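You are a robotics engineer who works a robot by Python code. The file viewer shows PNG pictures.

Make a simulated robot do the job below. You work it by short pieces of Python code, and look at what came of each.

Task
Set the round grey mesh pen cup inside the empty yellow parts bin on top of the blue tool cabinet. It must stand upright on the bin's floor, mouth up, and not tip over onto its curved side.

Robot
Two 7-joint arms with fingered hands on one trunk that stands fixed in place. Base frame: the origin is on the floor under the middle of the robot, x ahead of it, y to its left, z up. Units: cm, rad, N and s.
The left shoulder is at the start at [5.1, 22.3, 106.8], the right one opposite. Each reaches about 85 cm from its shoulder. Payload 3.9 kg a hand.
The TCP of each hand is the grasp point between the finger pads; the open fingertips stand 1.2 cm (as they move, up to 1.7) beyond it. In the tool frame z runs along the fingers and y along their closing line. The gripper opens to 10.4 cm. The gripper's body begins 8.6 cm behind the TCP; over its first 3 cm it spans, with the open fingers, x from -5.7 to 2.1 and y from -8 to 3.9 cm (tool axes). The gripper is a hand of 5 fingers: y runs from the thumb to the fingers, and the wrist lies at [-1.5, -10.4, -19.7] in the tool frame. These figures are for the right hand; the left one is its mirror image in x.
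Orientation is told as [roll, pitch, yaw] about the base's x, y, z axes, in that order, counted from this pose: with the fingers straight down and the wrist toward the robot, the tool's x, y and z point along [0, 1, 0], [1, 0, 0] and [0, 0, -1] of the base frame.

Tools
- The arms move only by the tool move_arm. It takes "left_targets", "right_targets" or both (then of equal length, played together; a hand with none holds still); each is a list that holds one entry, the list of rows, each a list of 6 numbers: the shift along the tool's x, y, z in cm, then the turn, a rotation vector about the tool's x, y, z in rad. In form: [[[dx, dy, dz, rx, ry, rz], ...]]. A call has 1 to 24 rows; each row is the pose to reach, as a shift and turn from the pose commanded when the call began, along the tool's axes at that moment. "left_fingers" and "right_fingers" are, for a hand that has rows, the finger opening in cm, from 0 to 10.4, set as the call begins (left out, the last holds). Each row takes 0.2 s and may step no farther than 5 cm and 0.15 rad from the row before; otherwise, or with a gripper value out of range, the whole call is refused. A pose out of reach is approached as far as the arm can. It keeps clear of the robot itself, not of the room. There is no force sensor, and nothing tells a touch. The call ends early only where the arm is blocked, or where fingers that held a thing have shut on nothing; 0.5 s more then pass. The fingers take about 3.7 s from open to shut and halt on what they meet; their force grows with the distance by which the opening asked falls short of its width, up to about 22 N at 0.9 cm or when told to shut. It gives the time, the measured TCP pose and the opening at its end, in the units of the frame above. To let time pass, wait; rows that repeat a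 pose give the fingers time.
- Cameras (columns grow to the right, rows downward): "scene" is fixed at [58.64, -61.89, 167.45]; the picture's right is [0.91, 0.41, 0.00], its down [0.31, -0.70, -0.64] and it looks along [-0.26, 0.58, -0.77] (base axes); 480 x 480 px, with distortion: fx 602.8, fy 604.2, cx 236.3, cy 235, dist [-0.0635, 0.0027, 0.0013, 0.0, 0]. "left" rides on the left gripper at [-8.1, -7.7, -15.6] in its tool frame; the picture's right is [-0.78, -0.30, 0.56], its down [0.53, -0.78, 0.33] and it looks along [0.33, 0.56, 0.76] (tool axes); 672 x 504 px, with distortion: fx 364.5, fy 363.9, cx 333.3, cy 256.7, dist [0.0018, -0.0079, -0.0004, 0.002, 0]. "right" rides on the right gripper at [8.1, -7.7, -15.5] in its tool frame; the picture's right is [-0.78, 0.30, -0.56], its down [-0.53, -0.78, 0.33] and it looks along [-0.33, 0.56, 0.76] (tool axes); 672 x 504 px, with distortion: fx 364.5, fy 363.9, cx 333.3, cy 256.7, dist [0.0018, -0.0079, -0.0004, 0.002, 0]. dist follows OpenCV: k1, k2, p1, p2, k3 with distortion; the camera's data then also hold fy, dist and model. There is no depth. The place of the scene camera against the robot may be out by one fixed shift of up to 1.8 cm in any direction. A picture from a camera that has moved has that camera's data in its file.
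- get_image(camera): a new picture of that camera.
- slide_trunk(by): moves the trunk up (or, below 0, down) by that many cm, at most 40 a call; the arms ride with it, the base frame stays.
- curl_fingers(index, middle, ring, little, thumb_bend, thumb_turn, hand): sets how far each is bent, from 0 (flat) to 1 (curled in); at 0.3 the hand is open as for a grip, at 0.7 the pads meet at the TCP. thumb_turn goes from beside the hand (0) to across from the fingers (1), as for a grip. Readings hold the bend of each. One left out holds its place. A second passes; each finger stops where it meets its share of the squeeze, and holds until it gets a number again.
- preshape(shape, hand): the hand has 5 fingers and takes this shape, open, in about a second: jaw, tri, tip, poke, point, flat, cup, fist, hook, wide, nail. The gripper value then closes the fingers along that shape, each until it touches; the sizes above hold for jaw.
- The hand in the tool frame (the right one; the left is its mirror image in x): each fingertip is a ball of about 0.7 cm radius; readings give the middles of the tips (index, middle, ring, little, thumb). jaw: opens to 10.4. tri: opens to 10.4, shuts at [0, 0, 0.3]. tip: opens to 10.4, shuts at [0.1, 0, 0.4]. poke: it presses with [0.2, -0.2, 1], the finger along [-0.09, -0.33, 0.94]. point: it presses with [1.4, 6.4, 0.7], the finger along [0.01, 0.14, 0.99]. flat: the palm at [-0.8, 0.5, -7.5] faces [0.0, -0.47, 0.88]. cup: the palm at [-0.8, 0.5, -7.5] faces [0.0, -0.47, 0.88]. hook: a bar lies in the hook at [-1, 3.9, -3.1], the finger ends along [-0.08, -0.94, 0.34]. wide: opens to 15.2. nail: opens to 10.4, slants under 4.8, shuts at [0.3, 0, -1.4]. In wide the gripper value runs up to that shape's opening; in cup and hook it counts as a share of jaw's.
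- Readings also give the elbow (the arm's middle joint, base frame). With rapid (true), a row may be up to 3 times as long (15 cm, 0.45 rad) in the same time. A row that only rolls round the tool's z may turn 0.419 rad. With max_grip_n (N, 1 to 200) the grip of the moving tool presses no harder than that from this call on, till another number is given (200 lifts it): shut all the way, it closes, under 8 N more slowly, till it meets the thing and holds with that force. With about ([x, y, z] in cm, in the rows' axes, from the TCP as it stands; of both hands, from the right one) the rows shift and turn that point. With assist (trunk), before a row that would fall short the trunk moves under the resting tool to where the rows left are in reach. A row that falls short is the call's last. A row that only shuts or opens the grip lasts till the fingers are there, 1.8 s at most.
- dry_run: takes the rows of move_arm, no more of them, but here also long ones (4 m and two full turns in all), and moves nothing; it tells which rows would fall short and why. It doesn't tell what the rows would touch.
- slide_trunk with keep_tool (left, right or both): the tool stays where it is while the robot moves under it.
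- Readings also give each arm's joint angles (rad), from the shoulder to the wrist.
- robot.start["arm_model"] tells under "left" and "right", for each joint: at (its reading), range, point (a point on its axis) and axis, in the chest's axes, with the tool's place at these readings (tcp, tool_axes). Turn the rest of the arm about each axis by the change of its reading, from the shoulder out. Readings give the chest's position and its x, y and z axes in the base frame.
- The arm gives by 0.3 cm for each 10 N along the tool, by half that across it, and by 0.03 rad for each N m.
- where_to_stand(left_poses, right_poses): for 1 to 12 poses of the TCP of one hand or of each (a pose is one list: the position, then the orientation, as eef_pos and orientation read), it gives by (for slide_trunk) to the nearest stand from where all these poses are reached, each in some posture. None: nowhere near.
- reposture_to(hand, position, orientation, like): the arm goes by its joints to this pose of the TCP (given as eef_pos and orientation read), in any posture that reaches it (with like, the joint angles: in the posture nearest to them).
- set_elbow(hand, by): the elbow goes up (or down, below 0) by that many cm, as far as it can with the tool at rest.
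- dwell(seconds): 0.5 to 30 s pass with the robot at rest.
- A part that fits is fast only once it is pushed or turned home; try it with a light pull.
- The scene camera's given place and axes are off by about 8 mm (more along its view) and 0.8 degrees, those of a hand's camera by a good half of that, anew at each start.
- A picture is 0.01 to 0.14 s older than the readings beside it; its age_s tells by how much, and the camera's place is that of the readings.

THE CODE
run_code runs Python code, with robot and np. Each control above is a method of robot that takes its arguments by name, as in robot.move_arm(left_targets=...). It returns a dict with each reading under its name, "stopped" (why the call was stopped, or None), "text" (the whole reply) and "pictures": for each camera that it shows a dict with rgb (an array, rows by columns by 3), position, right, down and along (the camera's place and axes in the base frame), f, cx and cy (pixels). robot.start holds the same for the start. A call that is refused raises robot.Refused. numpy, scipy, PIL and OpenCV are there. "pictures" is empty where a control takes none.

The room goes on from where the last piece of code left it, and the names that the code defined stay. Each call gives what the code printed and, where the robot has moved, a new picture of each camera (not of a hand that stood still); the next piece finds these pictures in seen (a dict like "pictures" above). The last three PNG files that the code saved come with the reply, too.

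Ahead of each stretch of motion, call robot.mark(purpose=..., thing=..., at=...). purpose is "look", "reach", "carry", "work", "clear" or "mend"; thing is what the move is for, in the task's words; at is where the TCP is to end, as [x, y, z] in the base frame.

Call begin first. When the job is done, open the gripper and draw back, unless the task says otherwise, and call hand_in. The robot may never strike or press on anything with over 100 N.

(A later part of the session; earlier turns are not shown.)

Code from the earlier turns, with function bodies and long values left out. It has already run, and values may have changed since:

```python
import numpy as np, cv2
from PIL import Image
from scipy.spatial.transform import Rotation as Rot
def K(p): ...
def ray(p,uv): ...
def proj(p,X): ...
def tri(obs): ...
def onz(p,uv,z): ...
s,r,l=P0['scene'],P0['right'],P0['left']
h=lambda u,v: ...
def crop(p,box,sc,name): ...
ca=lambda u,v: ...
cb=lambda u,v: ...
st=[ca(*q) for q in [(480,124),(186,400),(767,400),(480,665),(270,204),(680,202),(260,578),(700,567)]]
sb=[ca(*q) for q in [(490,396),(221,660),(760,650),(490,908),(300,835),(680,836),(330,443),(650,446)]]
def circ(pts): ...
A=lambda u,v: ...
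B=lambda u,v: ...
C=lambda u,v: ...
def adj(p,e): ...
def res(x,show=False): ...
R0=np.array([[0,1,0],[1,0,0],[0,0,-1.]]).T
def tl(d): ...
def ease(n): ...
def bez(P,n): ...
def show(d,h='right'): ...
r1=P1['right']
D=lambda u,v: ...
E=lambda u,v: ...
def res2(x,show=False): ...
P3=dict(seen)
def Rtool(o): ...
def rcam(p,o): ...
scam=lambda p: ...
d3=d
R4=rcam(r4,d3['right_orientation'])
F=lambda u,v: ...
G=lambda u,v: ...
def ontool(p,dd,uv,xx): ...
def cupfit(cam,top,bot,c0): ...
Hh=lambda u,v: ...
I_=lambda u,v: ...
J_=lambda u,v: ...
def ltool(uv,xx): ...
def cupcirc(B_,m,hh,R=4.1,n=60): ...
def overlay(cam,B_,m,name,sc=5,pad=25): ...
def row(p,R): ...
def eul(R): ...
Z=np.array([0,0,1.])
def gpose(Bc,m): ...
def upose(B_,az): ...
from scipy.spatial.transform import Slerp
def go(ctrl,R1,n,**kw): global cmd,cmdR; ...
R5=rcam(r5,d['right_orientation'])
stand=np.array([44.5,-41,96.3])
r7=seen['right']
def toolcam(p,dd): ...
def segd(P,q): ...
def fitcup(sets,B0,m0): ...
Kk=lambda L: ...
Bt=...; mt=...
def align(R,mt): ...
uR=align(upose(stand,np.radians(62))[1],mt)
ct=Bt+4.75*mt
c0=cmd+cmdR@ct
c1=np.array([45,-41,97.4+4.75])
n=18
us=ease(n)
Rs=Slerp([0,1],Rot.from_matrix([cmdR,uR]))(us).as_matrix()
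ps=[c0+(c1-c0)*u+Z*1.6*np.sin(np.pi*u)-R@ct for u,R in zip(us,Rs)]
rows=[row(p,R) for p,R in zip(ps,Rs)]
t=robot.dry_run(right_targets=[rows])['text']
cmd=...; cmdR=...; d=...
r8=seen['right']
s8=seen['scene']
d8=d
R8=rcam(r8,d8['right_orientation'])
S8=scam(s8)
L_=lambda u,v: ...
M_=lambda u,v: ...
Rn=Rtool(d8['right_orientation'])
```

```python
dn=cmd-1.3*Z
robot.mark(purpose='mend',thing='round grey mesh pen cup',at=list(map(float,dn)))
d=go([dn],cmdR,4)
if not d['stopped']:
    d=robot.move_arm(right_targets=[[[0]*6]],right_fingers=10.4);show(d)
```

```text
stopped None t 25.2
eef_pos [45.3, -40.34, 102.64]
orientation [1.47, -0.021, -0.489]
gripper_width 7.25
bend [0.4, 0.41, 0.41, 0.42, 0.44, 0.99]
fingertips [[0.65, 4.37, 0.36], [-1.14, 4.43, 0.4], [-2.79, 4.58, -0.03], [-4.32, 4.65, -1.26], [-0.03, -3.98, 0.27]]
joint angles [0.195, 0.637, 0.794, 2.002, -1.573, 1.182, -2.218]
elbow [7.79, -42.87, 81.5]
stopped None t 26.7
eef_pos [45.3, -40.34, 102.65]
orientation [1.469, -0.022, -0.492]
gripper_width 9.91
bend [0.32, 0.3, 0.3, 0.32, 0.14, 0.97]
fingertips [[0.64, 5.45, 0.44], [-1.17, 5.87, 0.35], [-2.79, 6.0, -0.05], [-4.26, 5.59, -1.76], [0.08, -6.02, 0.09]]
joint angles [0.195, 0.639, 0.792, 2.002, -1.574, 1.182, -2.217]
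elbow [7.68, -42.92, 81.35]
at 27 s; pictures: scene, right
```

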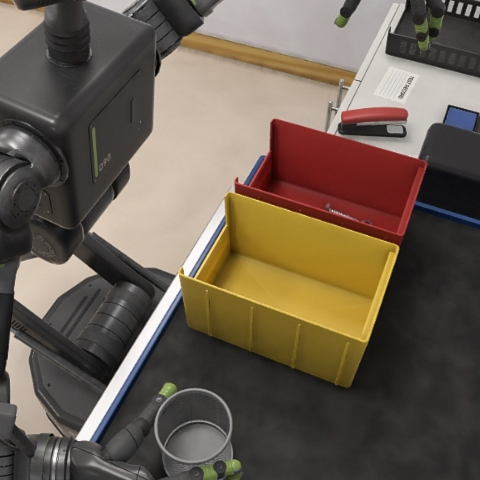

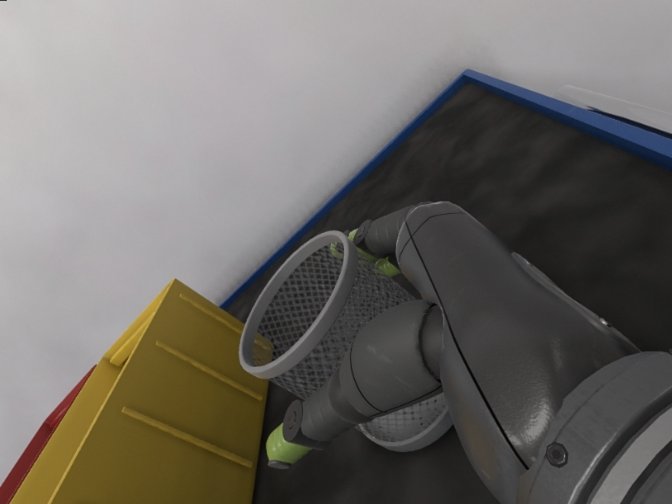

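```python
cupxy=np.array([45.0,-41.0]);fdir=uR[:,2].copy();fdir[2]=0;fdir/=np.linalg.norm(fdir)
pre=np.array([45.0,-40.8,110.5])
n=24;i=np.arange(1,n+1)
sm=lambda a,b:(lambda t:t*t*(3-2*t))(np.clip((i-a)/(b-a),0,1))
w=np.clip(np.minimum((i-7)/4,(25-i)/4),0,1);ur=np.cumsum(w)/w.sum()
Rs=Slerp([0,1],Rot.from_matrix([cmdR,R0]))(np.clip(ur,0,1)).as_matrix()
back=-3.5*fdir;top=np.array([0,0,113.3-cmd[2]])
ps=[cmd+back*a+top*b+(pre-cmd-back-top)*c for a,b,c in zip(sm(0,5),sm(1.5,10),sm(11,24))]
pts=np.array([[.6,5.8,.3],[-1.1,5.9,.4],[-2.8,6,0],[-4.3,5.7,-1.9],[0,-6,.2],[0,-5.1,-1.7],[0,-3.9,-4.5],[1,4,-3.7],[-4.7,4,-5],[-5,2,-7.5],[-5,0,-8],[-4,-2,-9],[0,-2.5,-6]])
def clr(P):
    rr=np.linalg.norm(P[:,:2]-cupxy,axis=1)-4.05;zz=P[:,2]-105.7
    return (np.hypot(np.maximum(rr,0),np.maximum(zz,0))-.8).min()
print([round(float(clr(p+pts@R.T)),1) for p,R in zip(ps,Rs)],np.diff(ur).max()*Rot.from_matrix(cmdR.T@R0).magnitude())
rows=[row(p,R) for p,R in zip(ps,Rs)]
t=robot.dry_run(right_targets=[rows])['text'];print(t)
if t.startswith('every row') and min(clr(p+pts@R.T) for p,R in list(zip(ps,Rs))[2:])>0.7:
    robot.mark(purpose='reach',thing='round grey mesh pen cup',at=[45.0,-40.8,104.1])
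    d=robot.move_arm(right_targets=[rows]);show(d)
    if d['stopped']: cmd=np.array(d['right_eef_pos']);cmdR=Rtool(d['right_orientation'])
    else: cmd=ps[-1];cmdR=R0
```

```text
[0.2, 0.8, 1.0, 1.2, 1.5, 1.9, 2.5, 3.5, 4.4, 5.0, 5.3, 5.5, 5.6, 5.6, 5.5, 5.4, 5.3, 5.1, 4.8, 4.6, 4.4, 4.2, 4.0, 4.0] 0.10944376576077475
every row is in reach
right fingertips at the last pose, as now bent (base frame): [[50.5, -40.2, 110.1], [50.9, -41.9, 110.1], [51.0, -43.6, 110.5], [50.6, -45.1, 112.3], [39.0, -40.8, 110.4]]
stopped None t 32.0
eef_pos [44.93, -40.82, 110.6]
orientation [-0.004, -0.001, -0.001]
gripper_width 9.91
bend [0.32, 0.3, 0.3, 0.31, 0.13, 0.97]
fingertips [[0.64, 5.45, 0.44], [-1.17, 5.87, 0.35], [-2.79, 6.0, -0.05], [-4.37, 5.61, -1.94], [0.08, -5.97, 0.1]]
joint angles [0.141, 2.009, 0.422, 1.796, -1.283, 1.239, -2.738]
elbow [7.0, -51.55, 121.4]
at 32 s; pictures: scene, right
```

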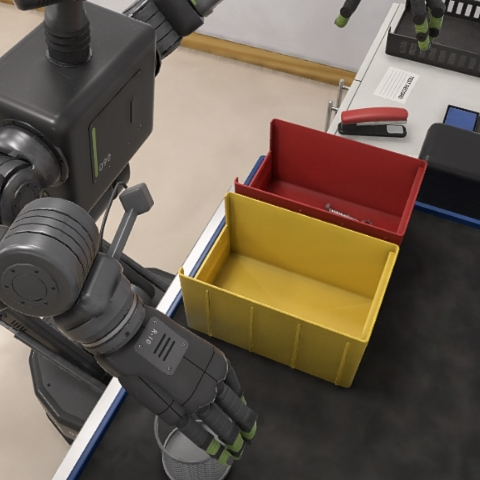

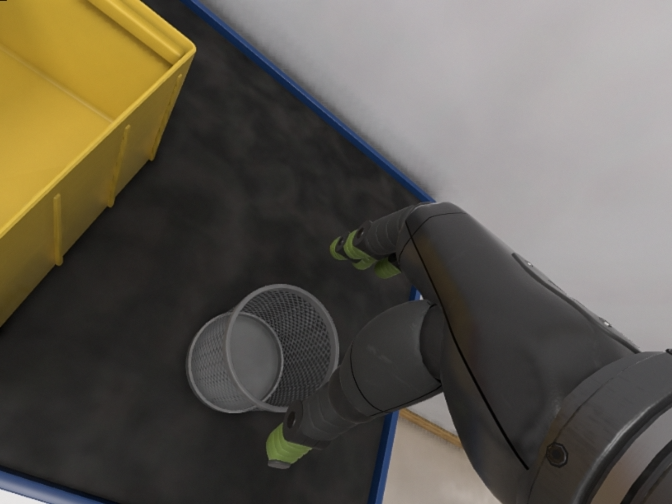

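```python
r9=seen['right'];s9=seen['scene'];d9=d
crop(r9,(180,270,360,430),6,'a.png')
Image.fromarray(cv2.resize(np.hstack([r1['rgb'][190:480,250:450],r9['rgb'][190:480,250:450]]),None,fx=4,fy=4,interpolation=cv2.INTER_CUBIC)).save('b.png')
T3=toolcam(P3['right'],d3);im=cv2.resize(T3['rgb'][200:440,270:470],None,fx=5,fy=5,interpolation=cv2.INTER_CUBIC)
tp=np.array(d3['right_fingertips'])
for t,q in zip(tp,proj(T3,tp)):cv2.circle(im,(int((q[0]+.5-270)*5),int((q[1]+.5-200)*5)),int(5*0.7*364/((t-T3['position'])@T3['along'])),(255,0,0),1)
Image.fromarray(im).save('c.png')
```

```text
at 32 s; pictures: a.png, b.png, c.png
```

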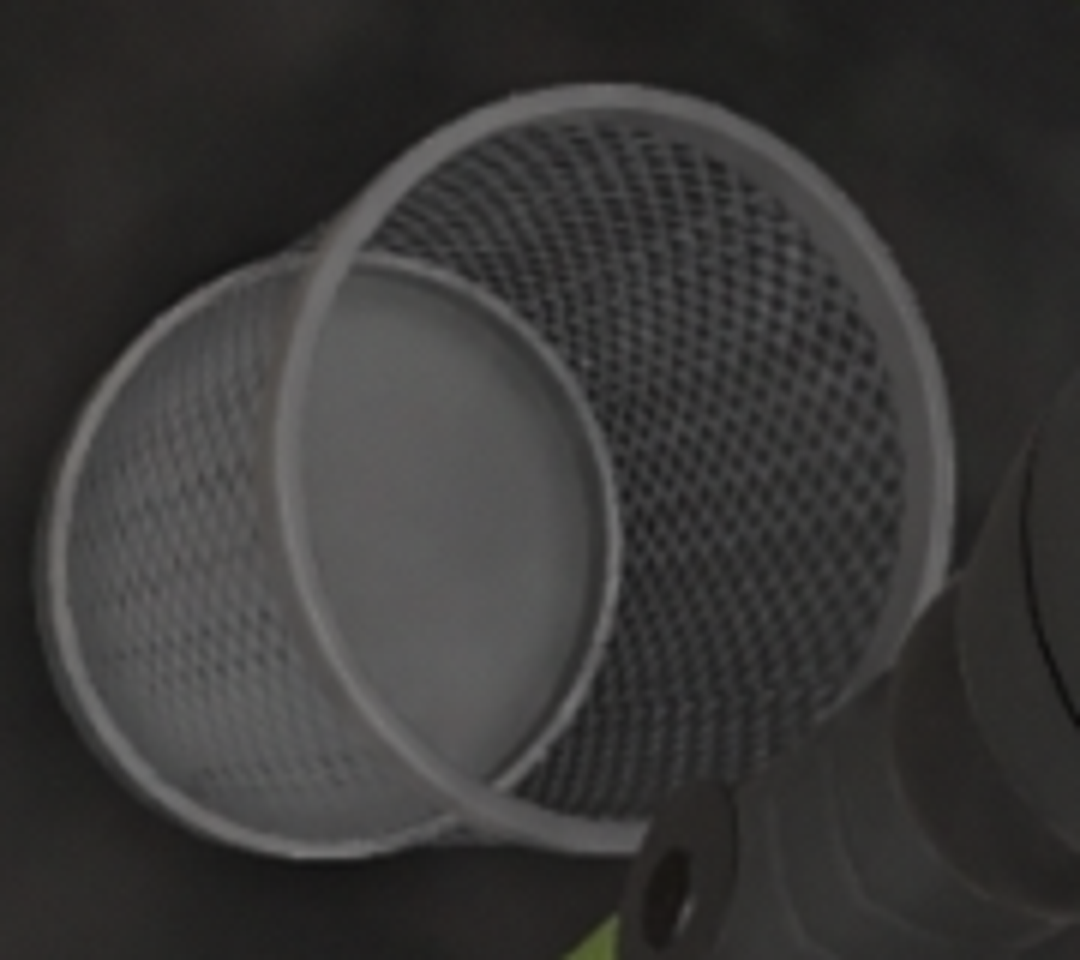

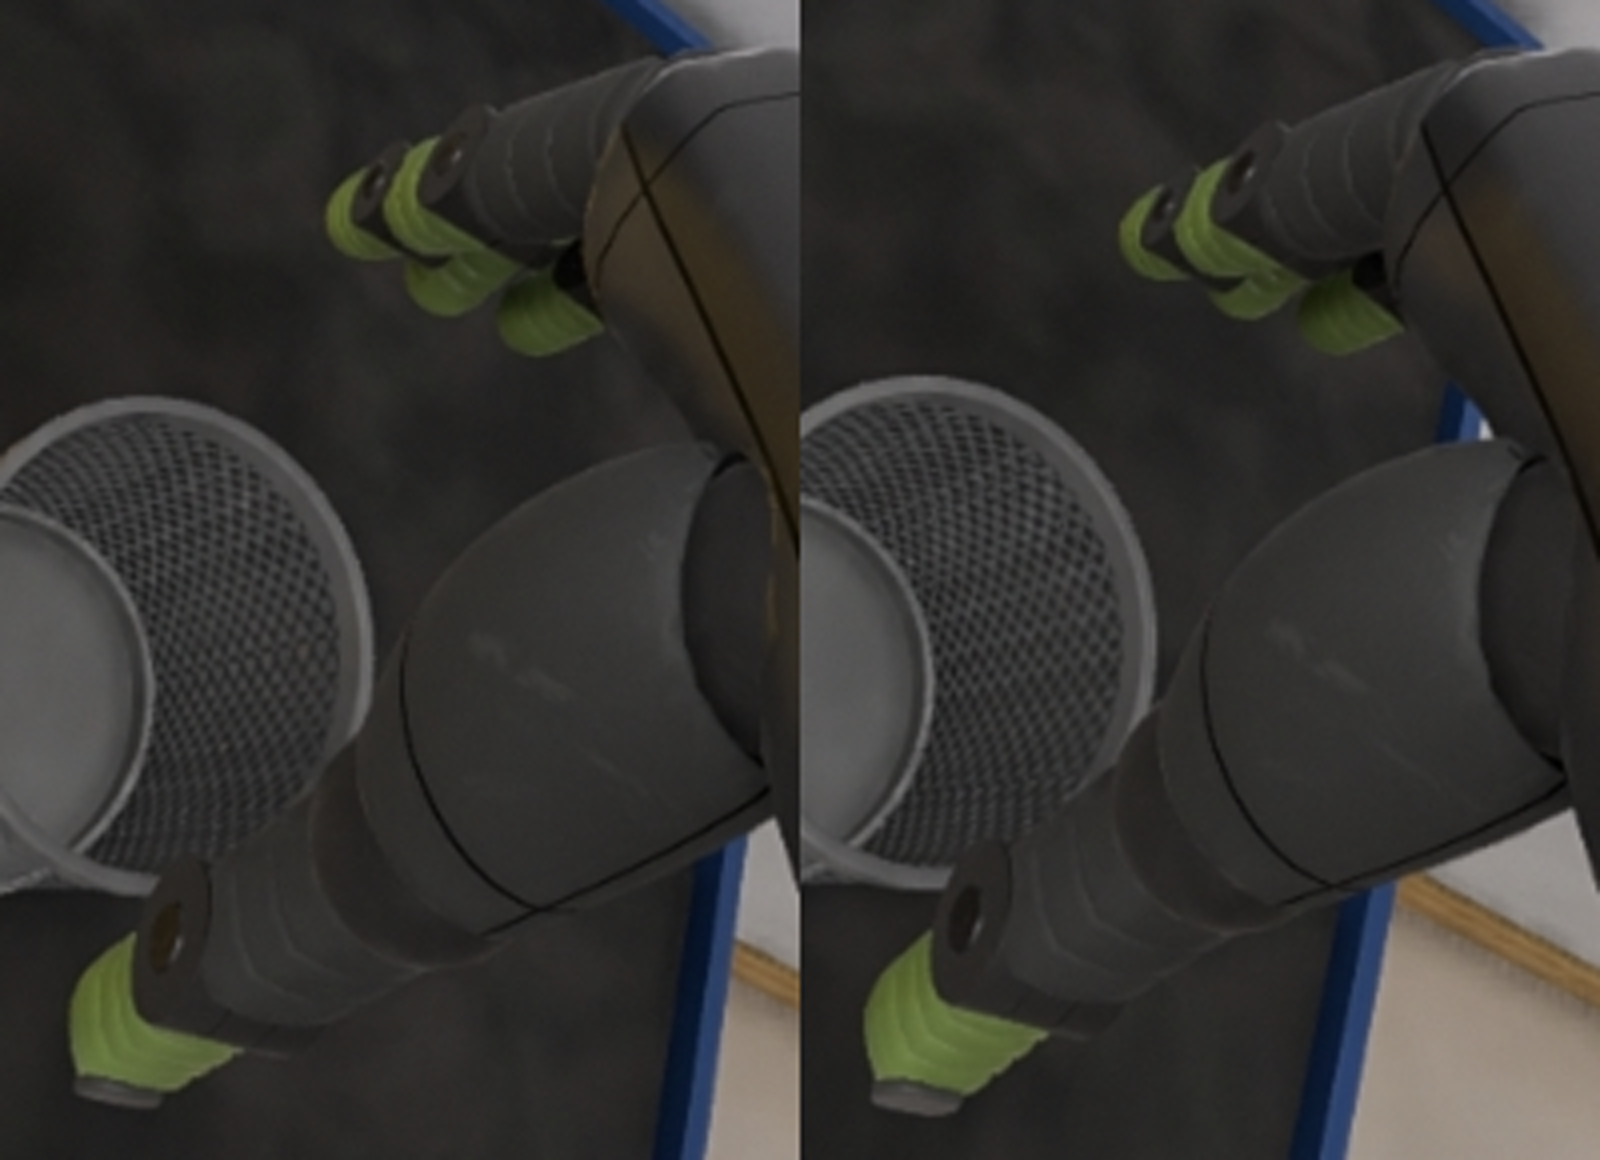

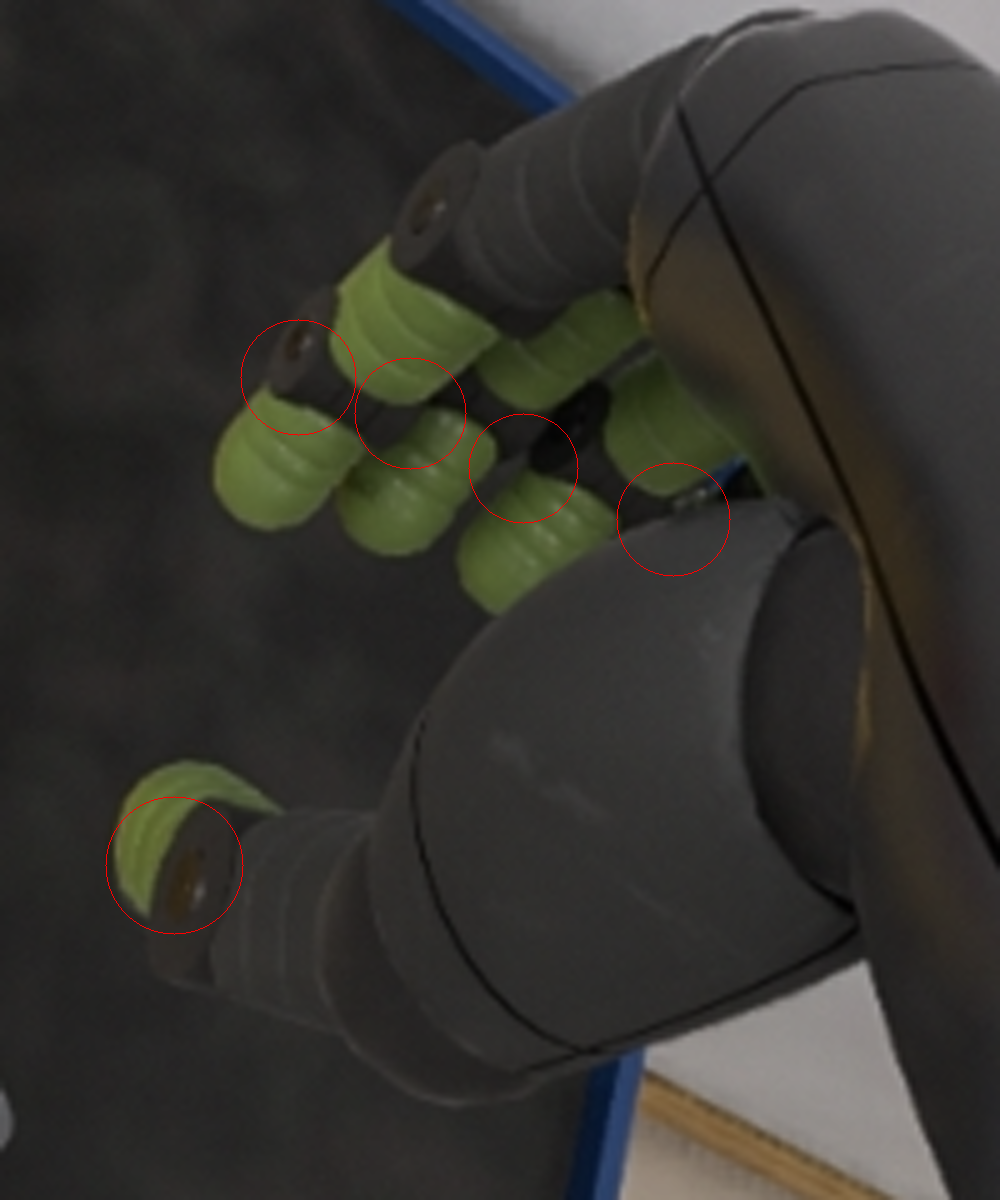

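```python
R9=rcam(r9,d9['right_orientation'])
t9=[D(*q) for q in[(610,95),(470,135),(345,245),(287,450),(325,640),(470,797),(610,838),(946,480),(900,300),(775,152)]]
b9=[D(*q) for q in[(58,560),(100,395),(240,275),(410,265),(545,358),(614,540),(555,730),(330,852),(150,780)]]
print(cupfit(R9,t9,b9,[45,-41,96.2]))
for z in(105.5,105.7):print(z,circ(np.array([onz(R9,q,z) for q in t9])))
for z in(96.8,97):print(z,circ(np.array([onz(R9,q,z) for q in b9])))
```

```text
(array([ 45.054, -41.076,  96.095,   0.005,  -0.   ]), np.float64(0.033576665795575174))
105.5 (array([ 45.042, -41.111]), np.float64(3.9266896617746077), np.float64(0.026529478873432422))
105.7 (array([ 44.97, -41.03]), np.float64(3.8901805567500585), np.float64(0.02628281626093631))
96.8 (array([ 45.067, -41.09 ]), np.float64(3.9707999153160936), np.float64(0.03064374014149968))
97 (array([ 45.016, -41.033]), np.float64(3.944512577265404), np.float64(0.030440873622554928))
at 32 s; pictures: none, as the robot has not moved
```

```python
g=np.array([45.08,-40.9,103.85])
robot.mark(purpose='reach',thing='round grey mesh pen cup',at=list(map(float,g)))
d=go([g],R0,6)
if not d['stopped']:
    d=robot.move_arm(right_targets=[[[0]*6]],right_fingers=7.1,max_grip_n=8);show(d)
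```

```text
stopped None t 33.6
eef_pos [45.2, -40.92, 103.92]
orientation [-0.002, -0.001, -0.002]
gripper_width 9.91
bend [0.32, 0.3, 0.3, 0.31, 0.13, 0.97]
fingertips [[0.54, 5.55, 0.44], [-1.17, 5.87, 0.35], [-2.79, 6.0, -0.05], [-4.37, 5.61, -1.94], [0.08, -5.97, 0.1]]
joint angles [0.152, 1.89, 0.318, 1.925, -1.442, 1.162, -2.665]
elbow [6.85, -52.97, 117.79]
stopped None t 35.1
eef_pos [45.2, -40.93, 103.87]
orientation [-0.002, -0.001, -0.002]
gripper_width 8.4
bend [0.39, 0.39, 0.41, 0.41, 0.38, 0.99]
fingertips [[0.67, 4.71, 0.52], [-1.13, 4.74, 0.4], [-2.81, 4.45, 0.1], [-4.33, 4.63, -1.41], [0.01, -4.29, 0.46]]
joint angles [0.152, 1.89, 0.318, 1.925, -1.442, 1.162, -2.665]
elbow [6.85, -52.97, 117.79]
at 35 s; pictures: scene, right
```

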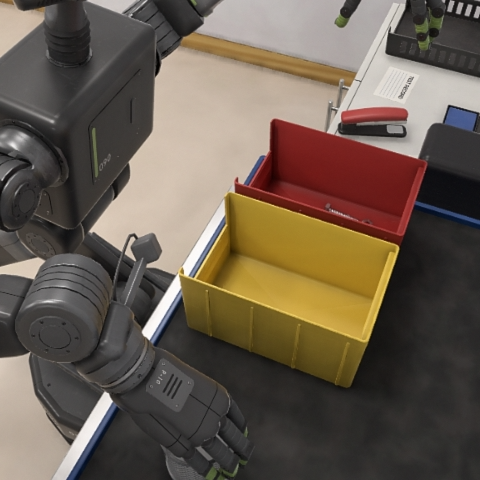

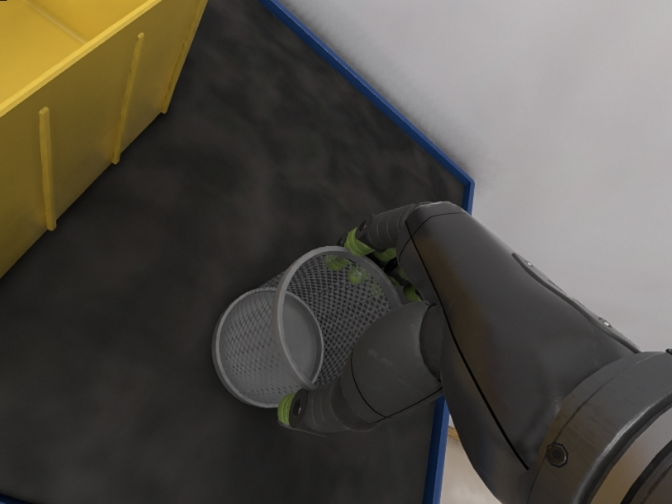

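```python
r10=seen['right'];d10=d
place=np.array([46.8,-18.2,104.2])
robot.mark(purpose='carry',thing='round grey mesh pen cup',at=list(map(float,place)))
d=go([g+1.2*Z],R0,8);d11=d
r11=robot.get_image(camera='right')['pictures']['right']
def pair(a,b,name='a.png'):Image.fromarray(cv2.resize(np.hstack([a['rgb'][220:450,200:430],b['rgb'][220:450,200:430]]),None,fx=3.5,fy=3.5,interpolation=cv2.INTER_CUBIC)).save(name)
pair(r10,r11)
```

```text
stopped None t 37.2
eef_pos [45.17, -40.89, 105.07]
orientation [-0.002, -0.001, -0.002]
gripper_width 7.64
bend [0.4, 0.41, 0.44, 0.44, 0.41, 0.99]
fingertips [[0.64, 4.56, 0.43], [-1.13, 4.49, 0.5], [-2.62, 4.15, 0.11], [-4.32, 4.22, -1.21], [0.03, -4.29, 0.2]]
joint angles [0.155, 1.909, 0.333, 1.908, -1.414, 1.176, -2.676]
elbow [6.8, -52.91, 118.15]
at 37 s; pictures: scene, right, a.png
```

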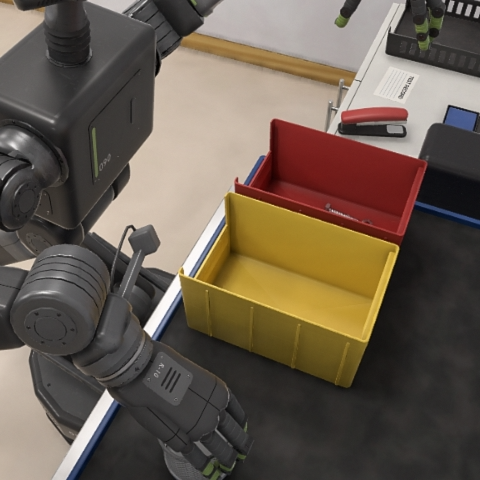

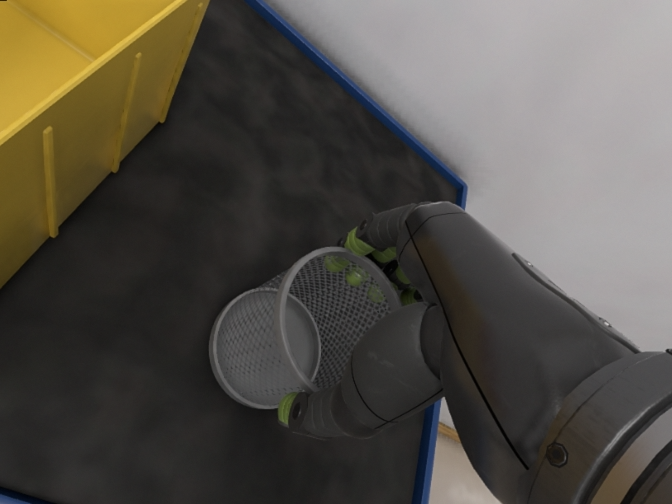

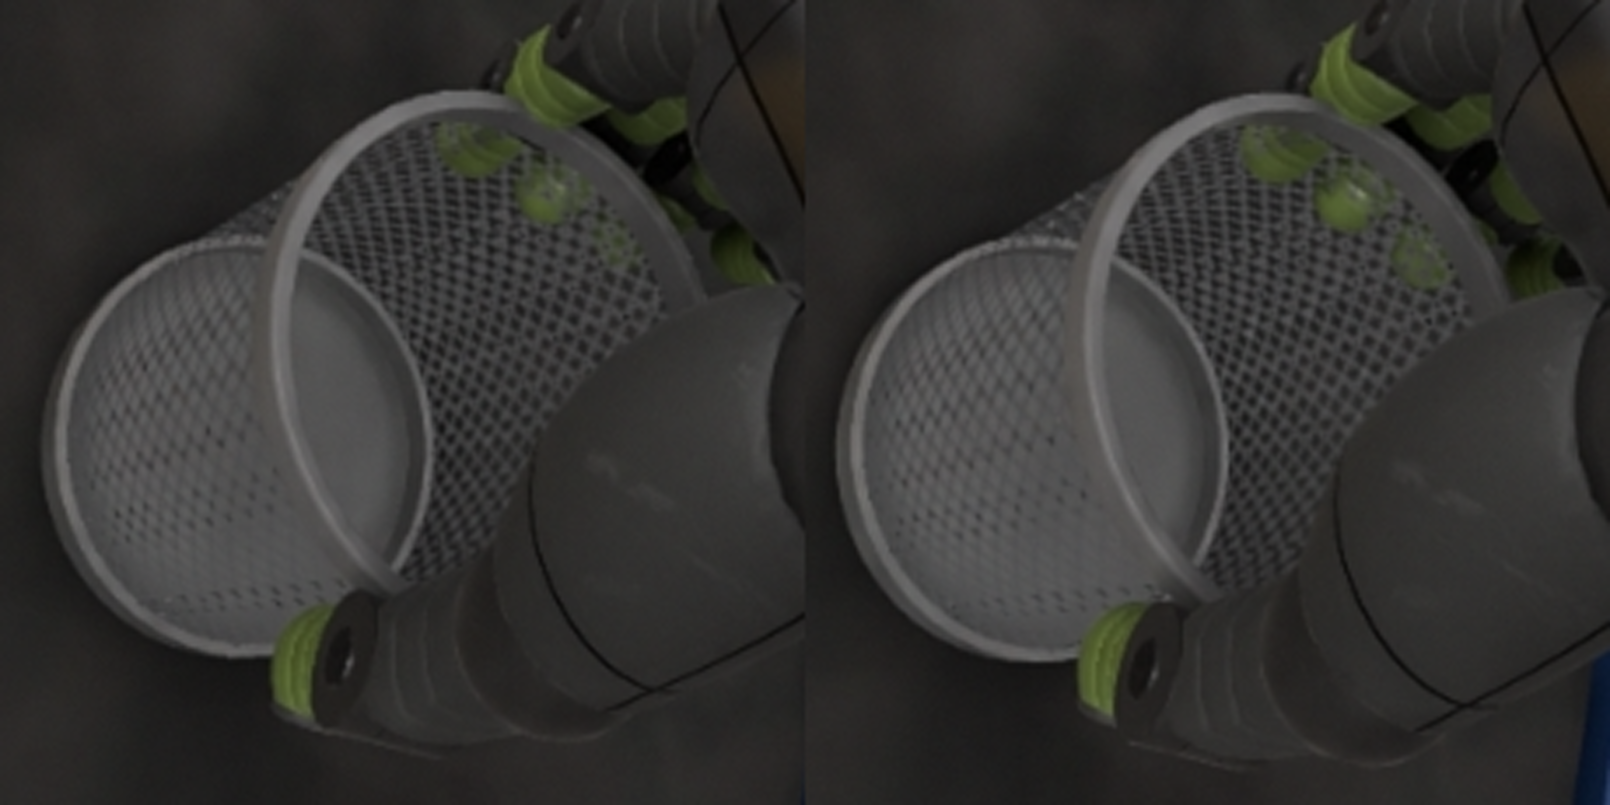

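```python
d=robot.dwell(seconds=2.5);show(d);d12=d
r12=robot.get_image(camera='right')['pictures']['right'];pair(r11,r12)
```

```text
stopped None t 39.7
eef_pos [45.17, -40.89, 105.05]
orientation [-0.002, -0.001, -0.002]
gripper_width 7.53
bend [0.41, 0.41, 0.45, 0.44, 0.42, 0.99]
fingertips [[0.64, 4.56, 0.43], [-1.13, 4.49, 0.5], [-2.66, 4.0, 0.07], [-4.32, 4.22, -1.21], [0.06, -4.27, 0.31]]
joint angles [0.155, 1.909, 0.333, 1.908, -1.414, 1.176, -2.676]
elbow [6.8, -52.91, 118.15]
at 40 s; pictures: scene, a.png
```

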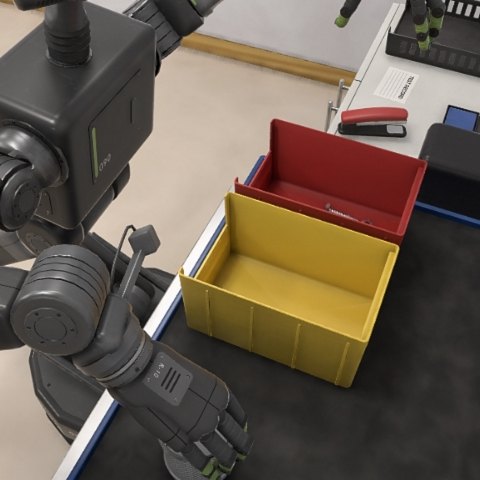

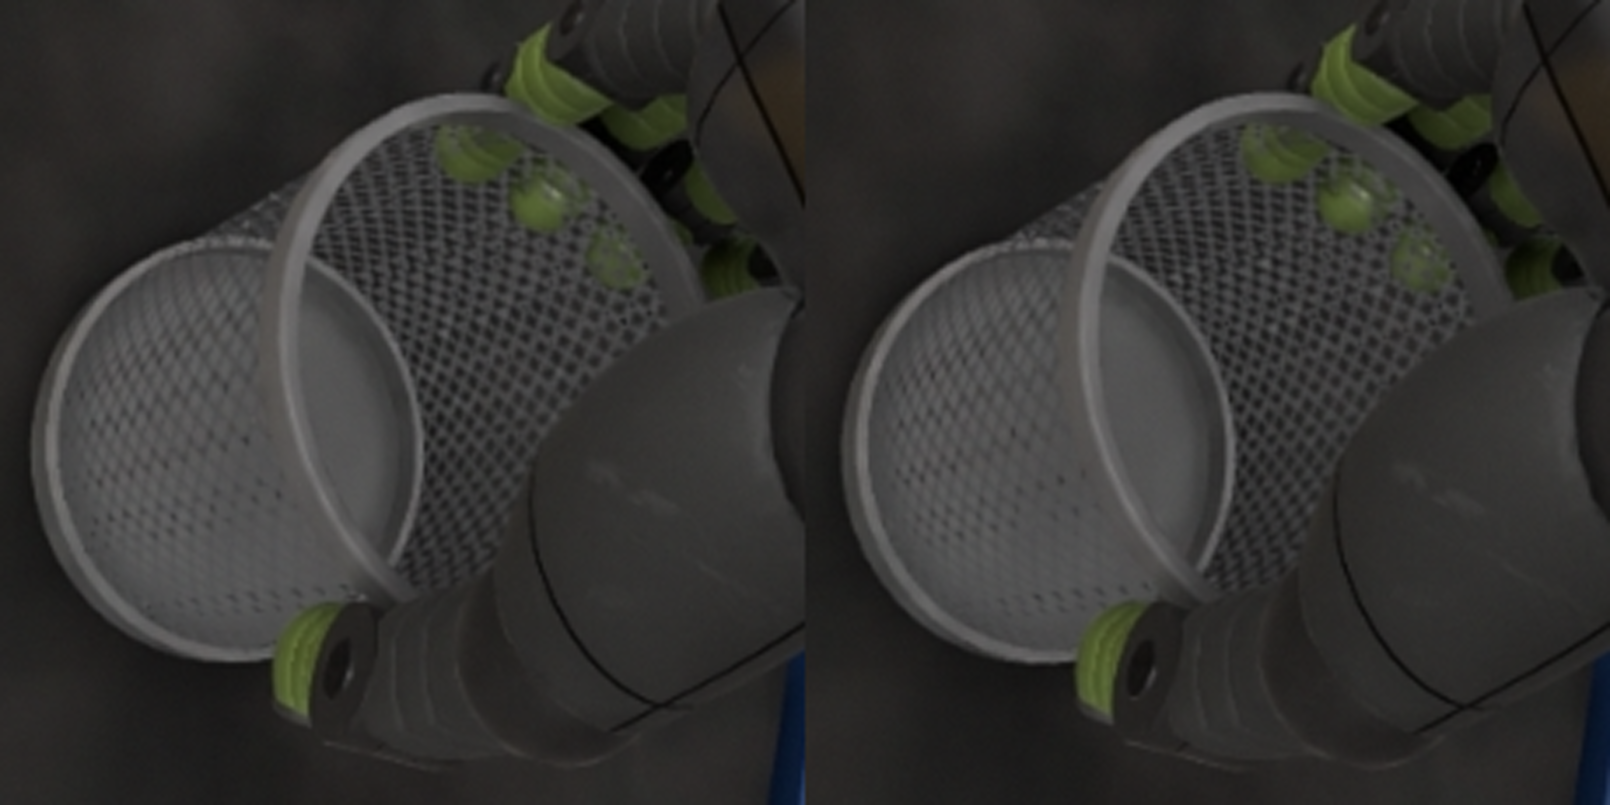

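```python
T12=toolcam(r12,d12)
H2=lambda L:[Hh(u-805,v) for u,v in L]
Bt,mt,e=fitcup([(T12,H2([(1275,101),(1185,130),(1115,215),(1088,345),(1115,470),(1180,575),(1410,155),(1490,255)]),9.385,3.948),(T12,H2([(861,450),(912,305),(1040,245),(1170,315),(1230,450),(1205,555),(1040,655),(920,600)]),0.75,3.948)],np.array([0,0,7.7]),np.array([0,0,-1.]))
print(Bt,mt,e)
hov=np.array([46.8,-18.4,105.3])
n=24;i=np.arange(1,n+1)
zt=119.0
ps=[cmd+(zt-cmd[2])*a*Z+np.r_[(hov-cmd)[:2],0]*b+(hov[2]-zt)*c*Z for a,b,c in zip(sm(0,10),sm(4.5,17),sm(14.5,24))]
def binclr(p):
    P=np.vstack([cupcirc(p+R0@Bt,R0@mt,hh) for hh in np.linspace(0,9.4,10)])
    return min(np.hypot(P[:,1]-yw,np.maximum(P[:,2]-108.3,0)).min() for yw in(-26.2,-11.8))
cl=[round(float(binclr(p)),1) for p in ps];print(cl)
rows=[row(p,R0) for p in ps]
t=robot.dry_run(right_targets=[rows])['text'];print(t)
if t.startswith('every row') and min(cl)>1.5 and e<1.5:
    robot.mark(purpose='carry',thing='round grey mesh pen cup',at=[46.8,-18.4,104.1])
    d=robot.move_arm(right_targets=[rows]);show(d)
    if d['stopped']: cmd=np.array(d['right_eef_pos']);cmdR=Rtool(d['right_orientation'])
    else: cmd=ps[-1];cmdR=R0
    d13=d;r13=robot.get_image(camera='right')['pictures']['right'];pair(r12,r13)
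```

```text
[-0.155 -0.03   7.57 ] [-0.031  0.006 -0.999] 0.63512155371579
[10.8, 10.8, 10.8, 10.8, 10.7, 9.9, 8.4, 6.7, 5.0, 3.6, 3.2, 3.1, 3.0, 3.0, 3.5, 3.8, 2.8, 2.7, 2.7, 2.7, 2.7, 2.7, 2.7, 2.7]
every row is in reach
right fingertips at the last pose, as now bent (base frame): [[51.3, -17.8, 104.9], [51.3, -19.5, 104.9], [50.8, -21.1, 105.2], [51.0, -22.7, 106.5], [42.5, -18.3, 105.0]]
stopped None t 45.0
eef_pos [46.72, -18.41, 105.33]
orientation [-0.002, -0.001, -0.002]
gripper_width 7.45
bend [0.41, 0.41, 0.46, 0.47, 0.42, 0.99]
fingertips [[0.59, 4.41, 0.39], [-1.14, 4.4, 0.47], [-2.74, 3.91, 0.03], [-4.14, 3.94, -1.24], [0.03, -4.25, 0.35]]
joint angles [-0.347, 2.379, 0.894, 2.051, -1.452, 1.112, -1.986]
elbow [17.56, -43.64, 127.93]
at 45 s; pictures: scene, right, a.png
```

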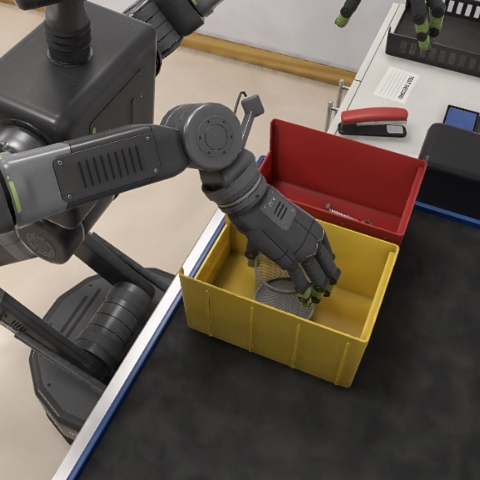

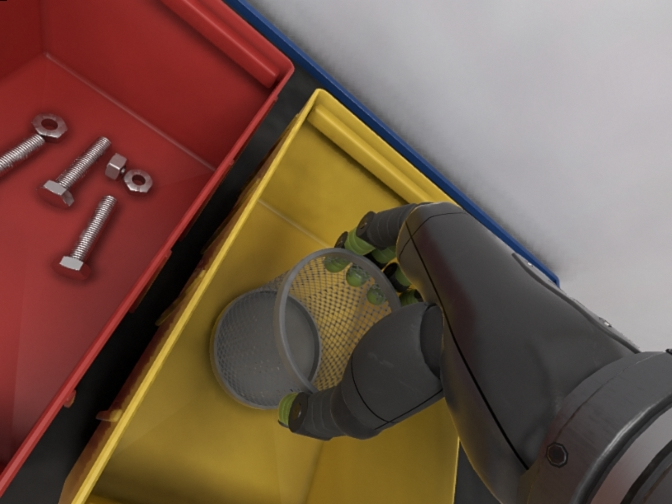

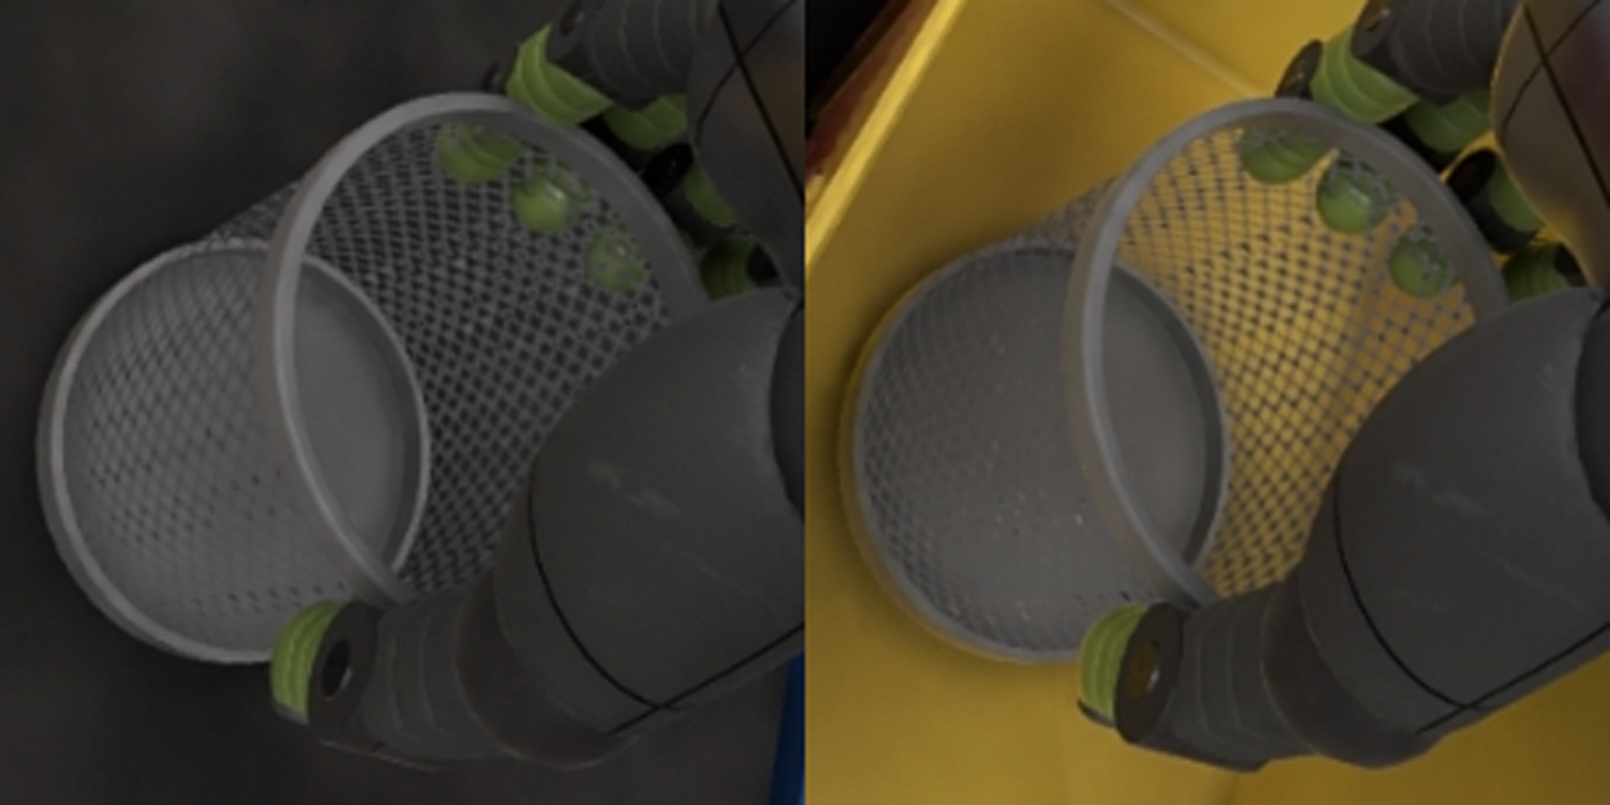

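```python
dn=np.array([46.8,-18.4,104.1])
robot.mark(purpose='carry',thing='round grey mesh pen cup',at=list(map(float,dn)))
d=go([dn],R0,4)
r14=robot.get_image(camera='right')['pictures']['right']
if not d['stopped']:
    robot.mark(purpose='clear',thing='round grey mesh pen cup',at=[42,-30,122])
    d=robot.move_arm(right_targets=[[[0]*6]],right_fingers=10.4);show(d)
    r15=robot.get_image(camera='right')['pictures']['right'];pair(r14,r15)
```

```text
stopped None t 46.5
eef_pos [46.86, -18.36, 104.07]
orientation [-0.004, -0.001, -0.001]
gripper_width 7.45
bend [0.41, 0.41, 0.46, 0.47, 0.42, 0.99]
fingertips [[0.59, 4.41, 0.39], [-1.14, 4.4, 0.47], [-2.74, 3.91, 0.03], [-4.14, 3.94, -1.24], [0.03, -4.25, 0.35]]
joint angles [-0.36, 2.377, 0.876, 2.077, -1.485, 1.089, -1.957]
elbow [18.23, -43.77, 127.75]
stopped None t 48.5
eef_pos [46.86, -18.39, 104.05]
orientation [-0.002, -0.001, -0.002]
gripper_width 9.66
bend [0.31, 0.3, 0.3, 0.31, 0.34, 0.97]
fingertips [[0.68, 5.79, 0.33], [-1.12, 5.95, 0.43], [-2.62, 5.95, 0.19], [-4.33, 5.67, -1.76], [0.04, -5.85, 0.17]]
joint angles [-0.36, 2.375, 0.876, 2.077, -1.485, 1.089, -1.957]
elbow [18.23, -43.77, 127.75]
at 49 s; pictures: scene, right, a.png
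```

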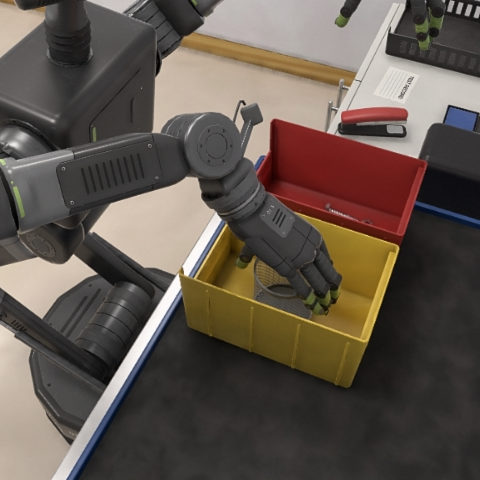

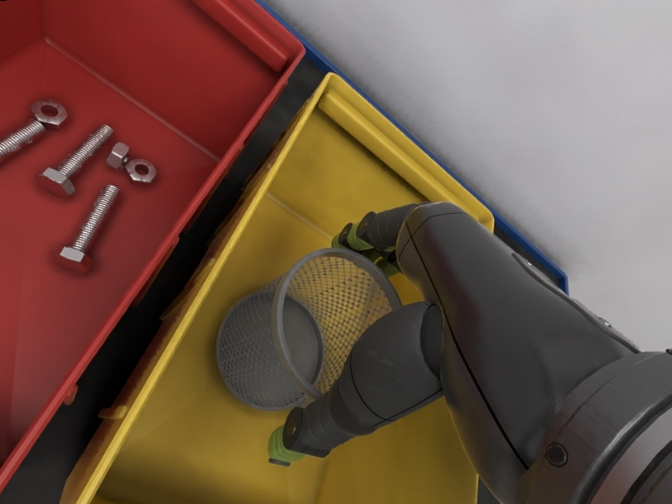

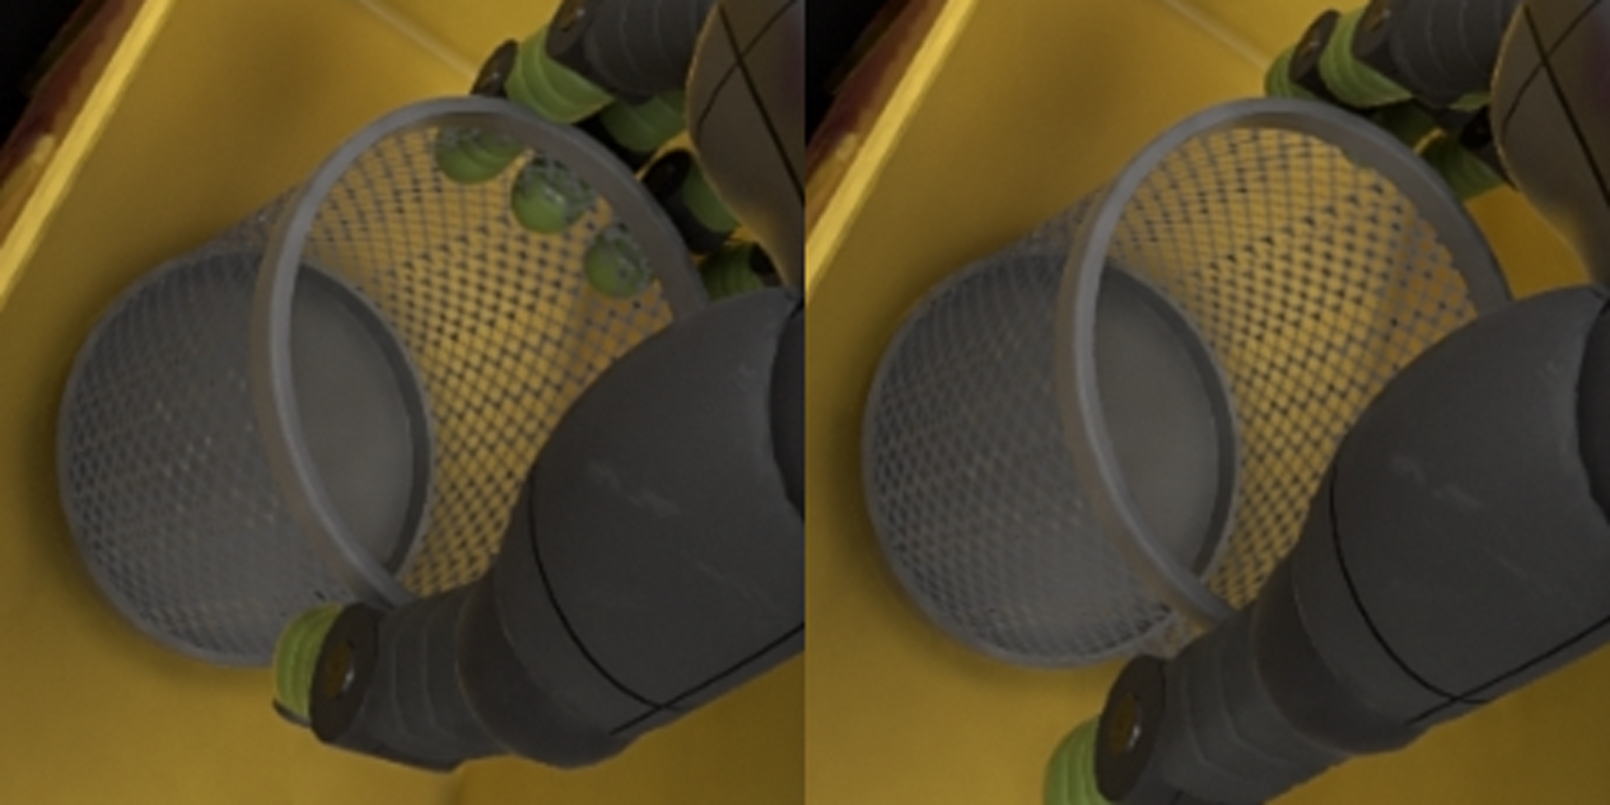

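```python
end=np.array([34,-32,123.])
ctrl=[cmd+10*Z,cmd+18*Z,end]
print(np.array(bez([cmd]+ctrl,13)).round(1))
robot.mark(purpose='clear',thing='round grey mesh pen cup',at=list(map(float,end)))
d=go(ctrl,R0,13)
rf=robot.get_image(camera='right')['pictures']['right'];sf=robot.get_image(camera='scene')['pictures']['scene']
Bf=np.array([46.8,-18.75,96.45])
overlay(rcam(rf,d['right_orientation']),Bf,Z,'a.png');overlay(scam(sf),Bf,Z,'b.png')
```

```text
[[ 46.8 -18.4 104.6]
 [ 46.8 -18.4 106. ]
 [ 46.8 -18.4 108. ]
 [ 46.7 -18.6 110.5]
 [ 46.3 -18.9 113.2]
 [ 45.7 -19.6 115.8]
 [ 44.6 -20.8 118.1]
 [ 43.  -22.5 120. ]
 [ 40.9 -24.7 121.4]
 [ 38.5 -27.2 122.3]
 [ 36.3 -29.6 122.7]
 [ 34.6 -31.3 122.9]
 [ 34.  -32.  123. ]]
stopped None t 53.2
eef_pos [33.96, -32.03, 122.89]
orientation [0.001, -0.004, 0.0]
gripper_width 9.66
bend [0.31, 0.3, 0.3, 0.31, 0.34, 0.97]
fingertips [[0.68, 5.79, 0.33], [-1.12, 5.95, 0.43], [-2.62, 5.95, 0.19], [-4.33, 5.67, -1.76], [0.04, -5.85, 0.17]]
joint angles [0.099, 2.065, 1.025, 1.822, -1.141, 1.717, -2.477]
elbow [6.7, -50.36, 123.71]
at 54 s; pictures: scene, right, a.png, b.png
```

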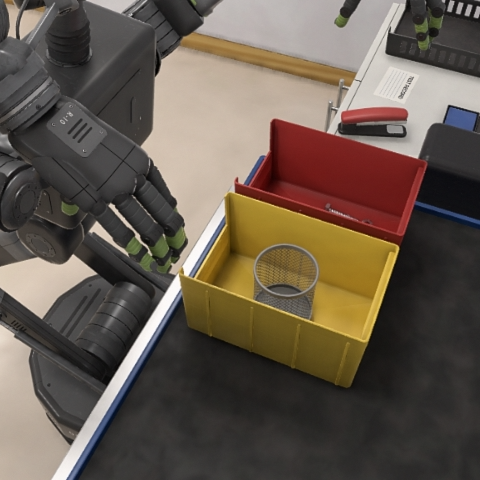

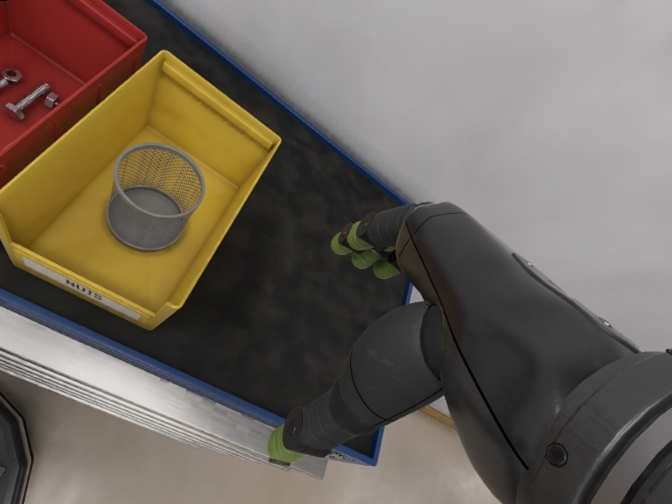

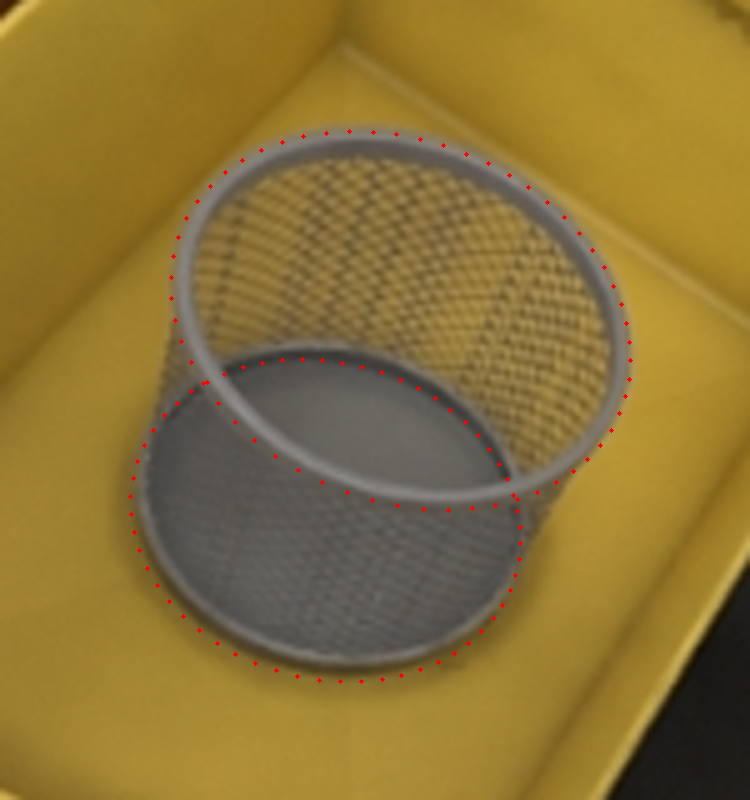

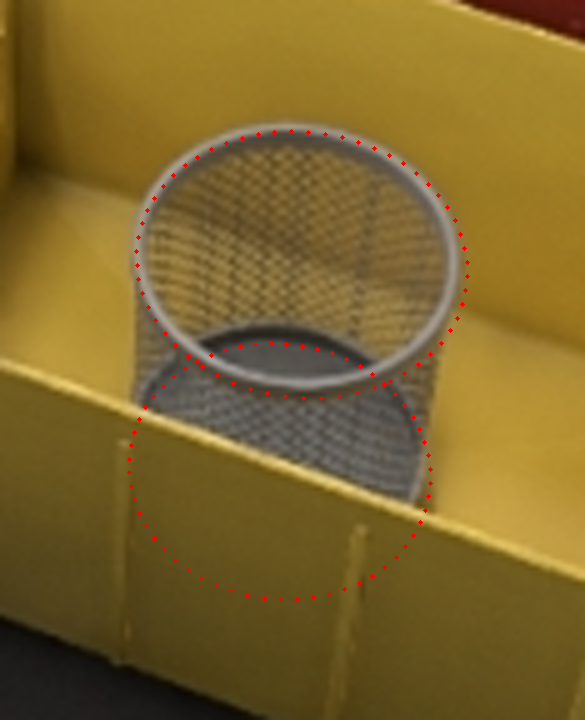

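Request:
hand_in()

```text
Handed in.
```

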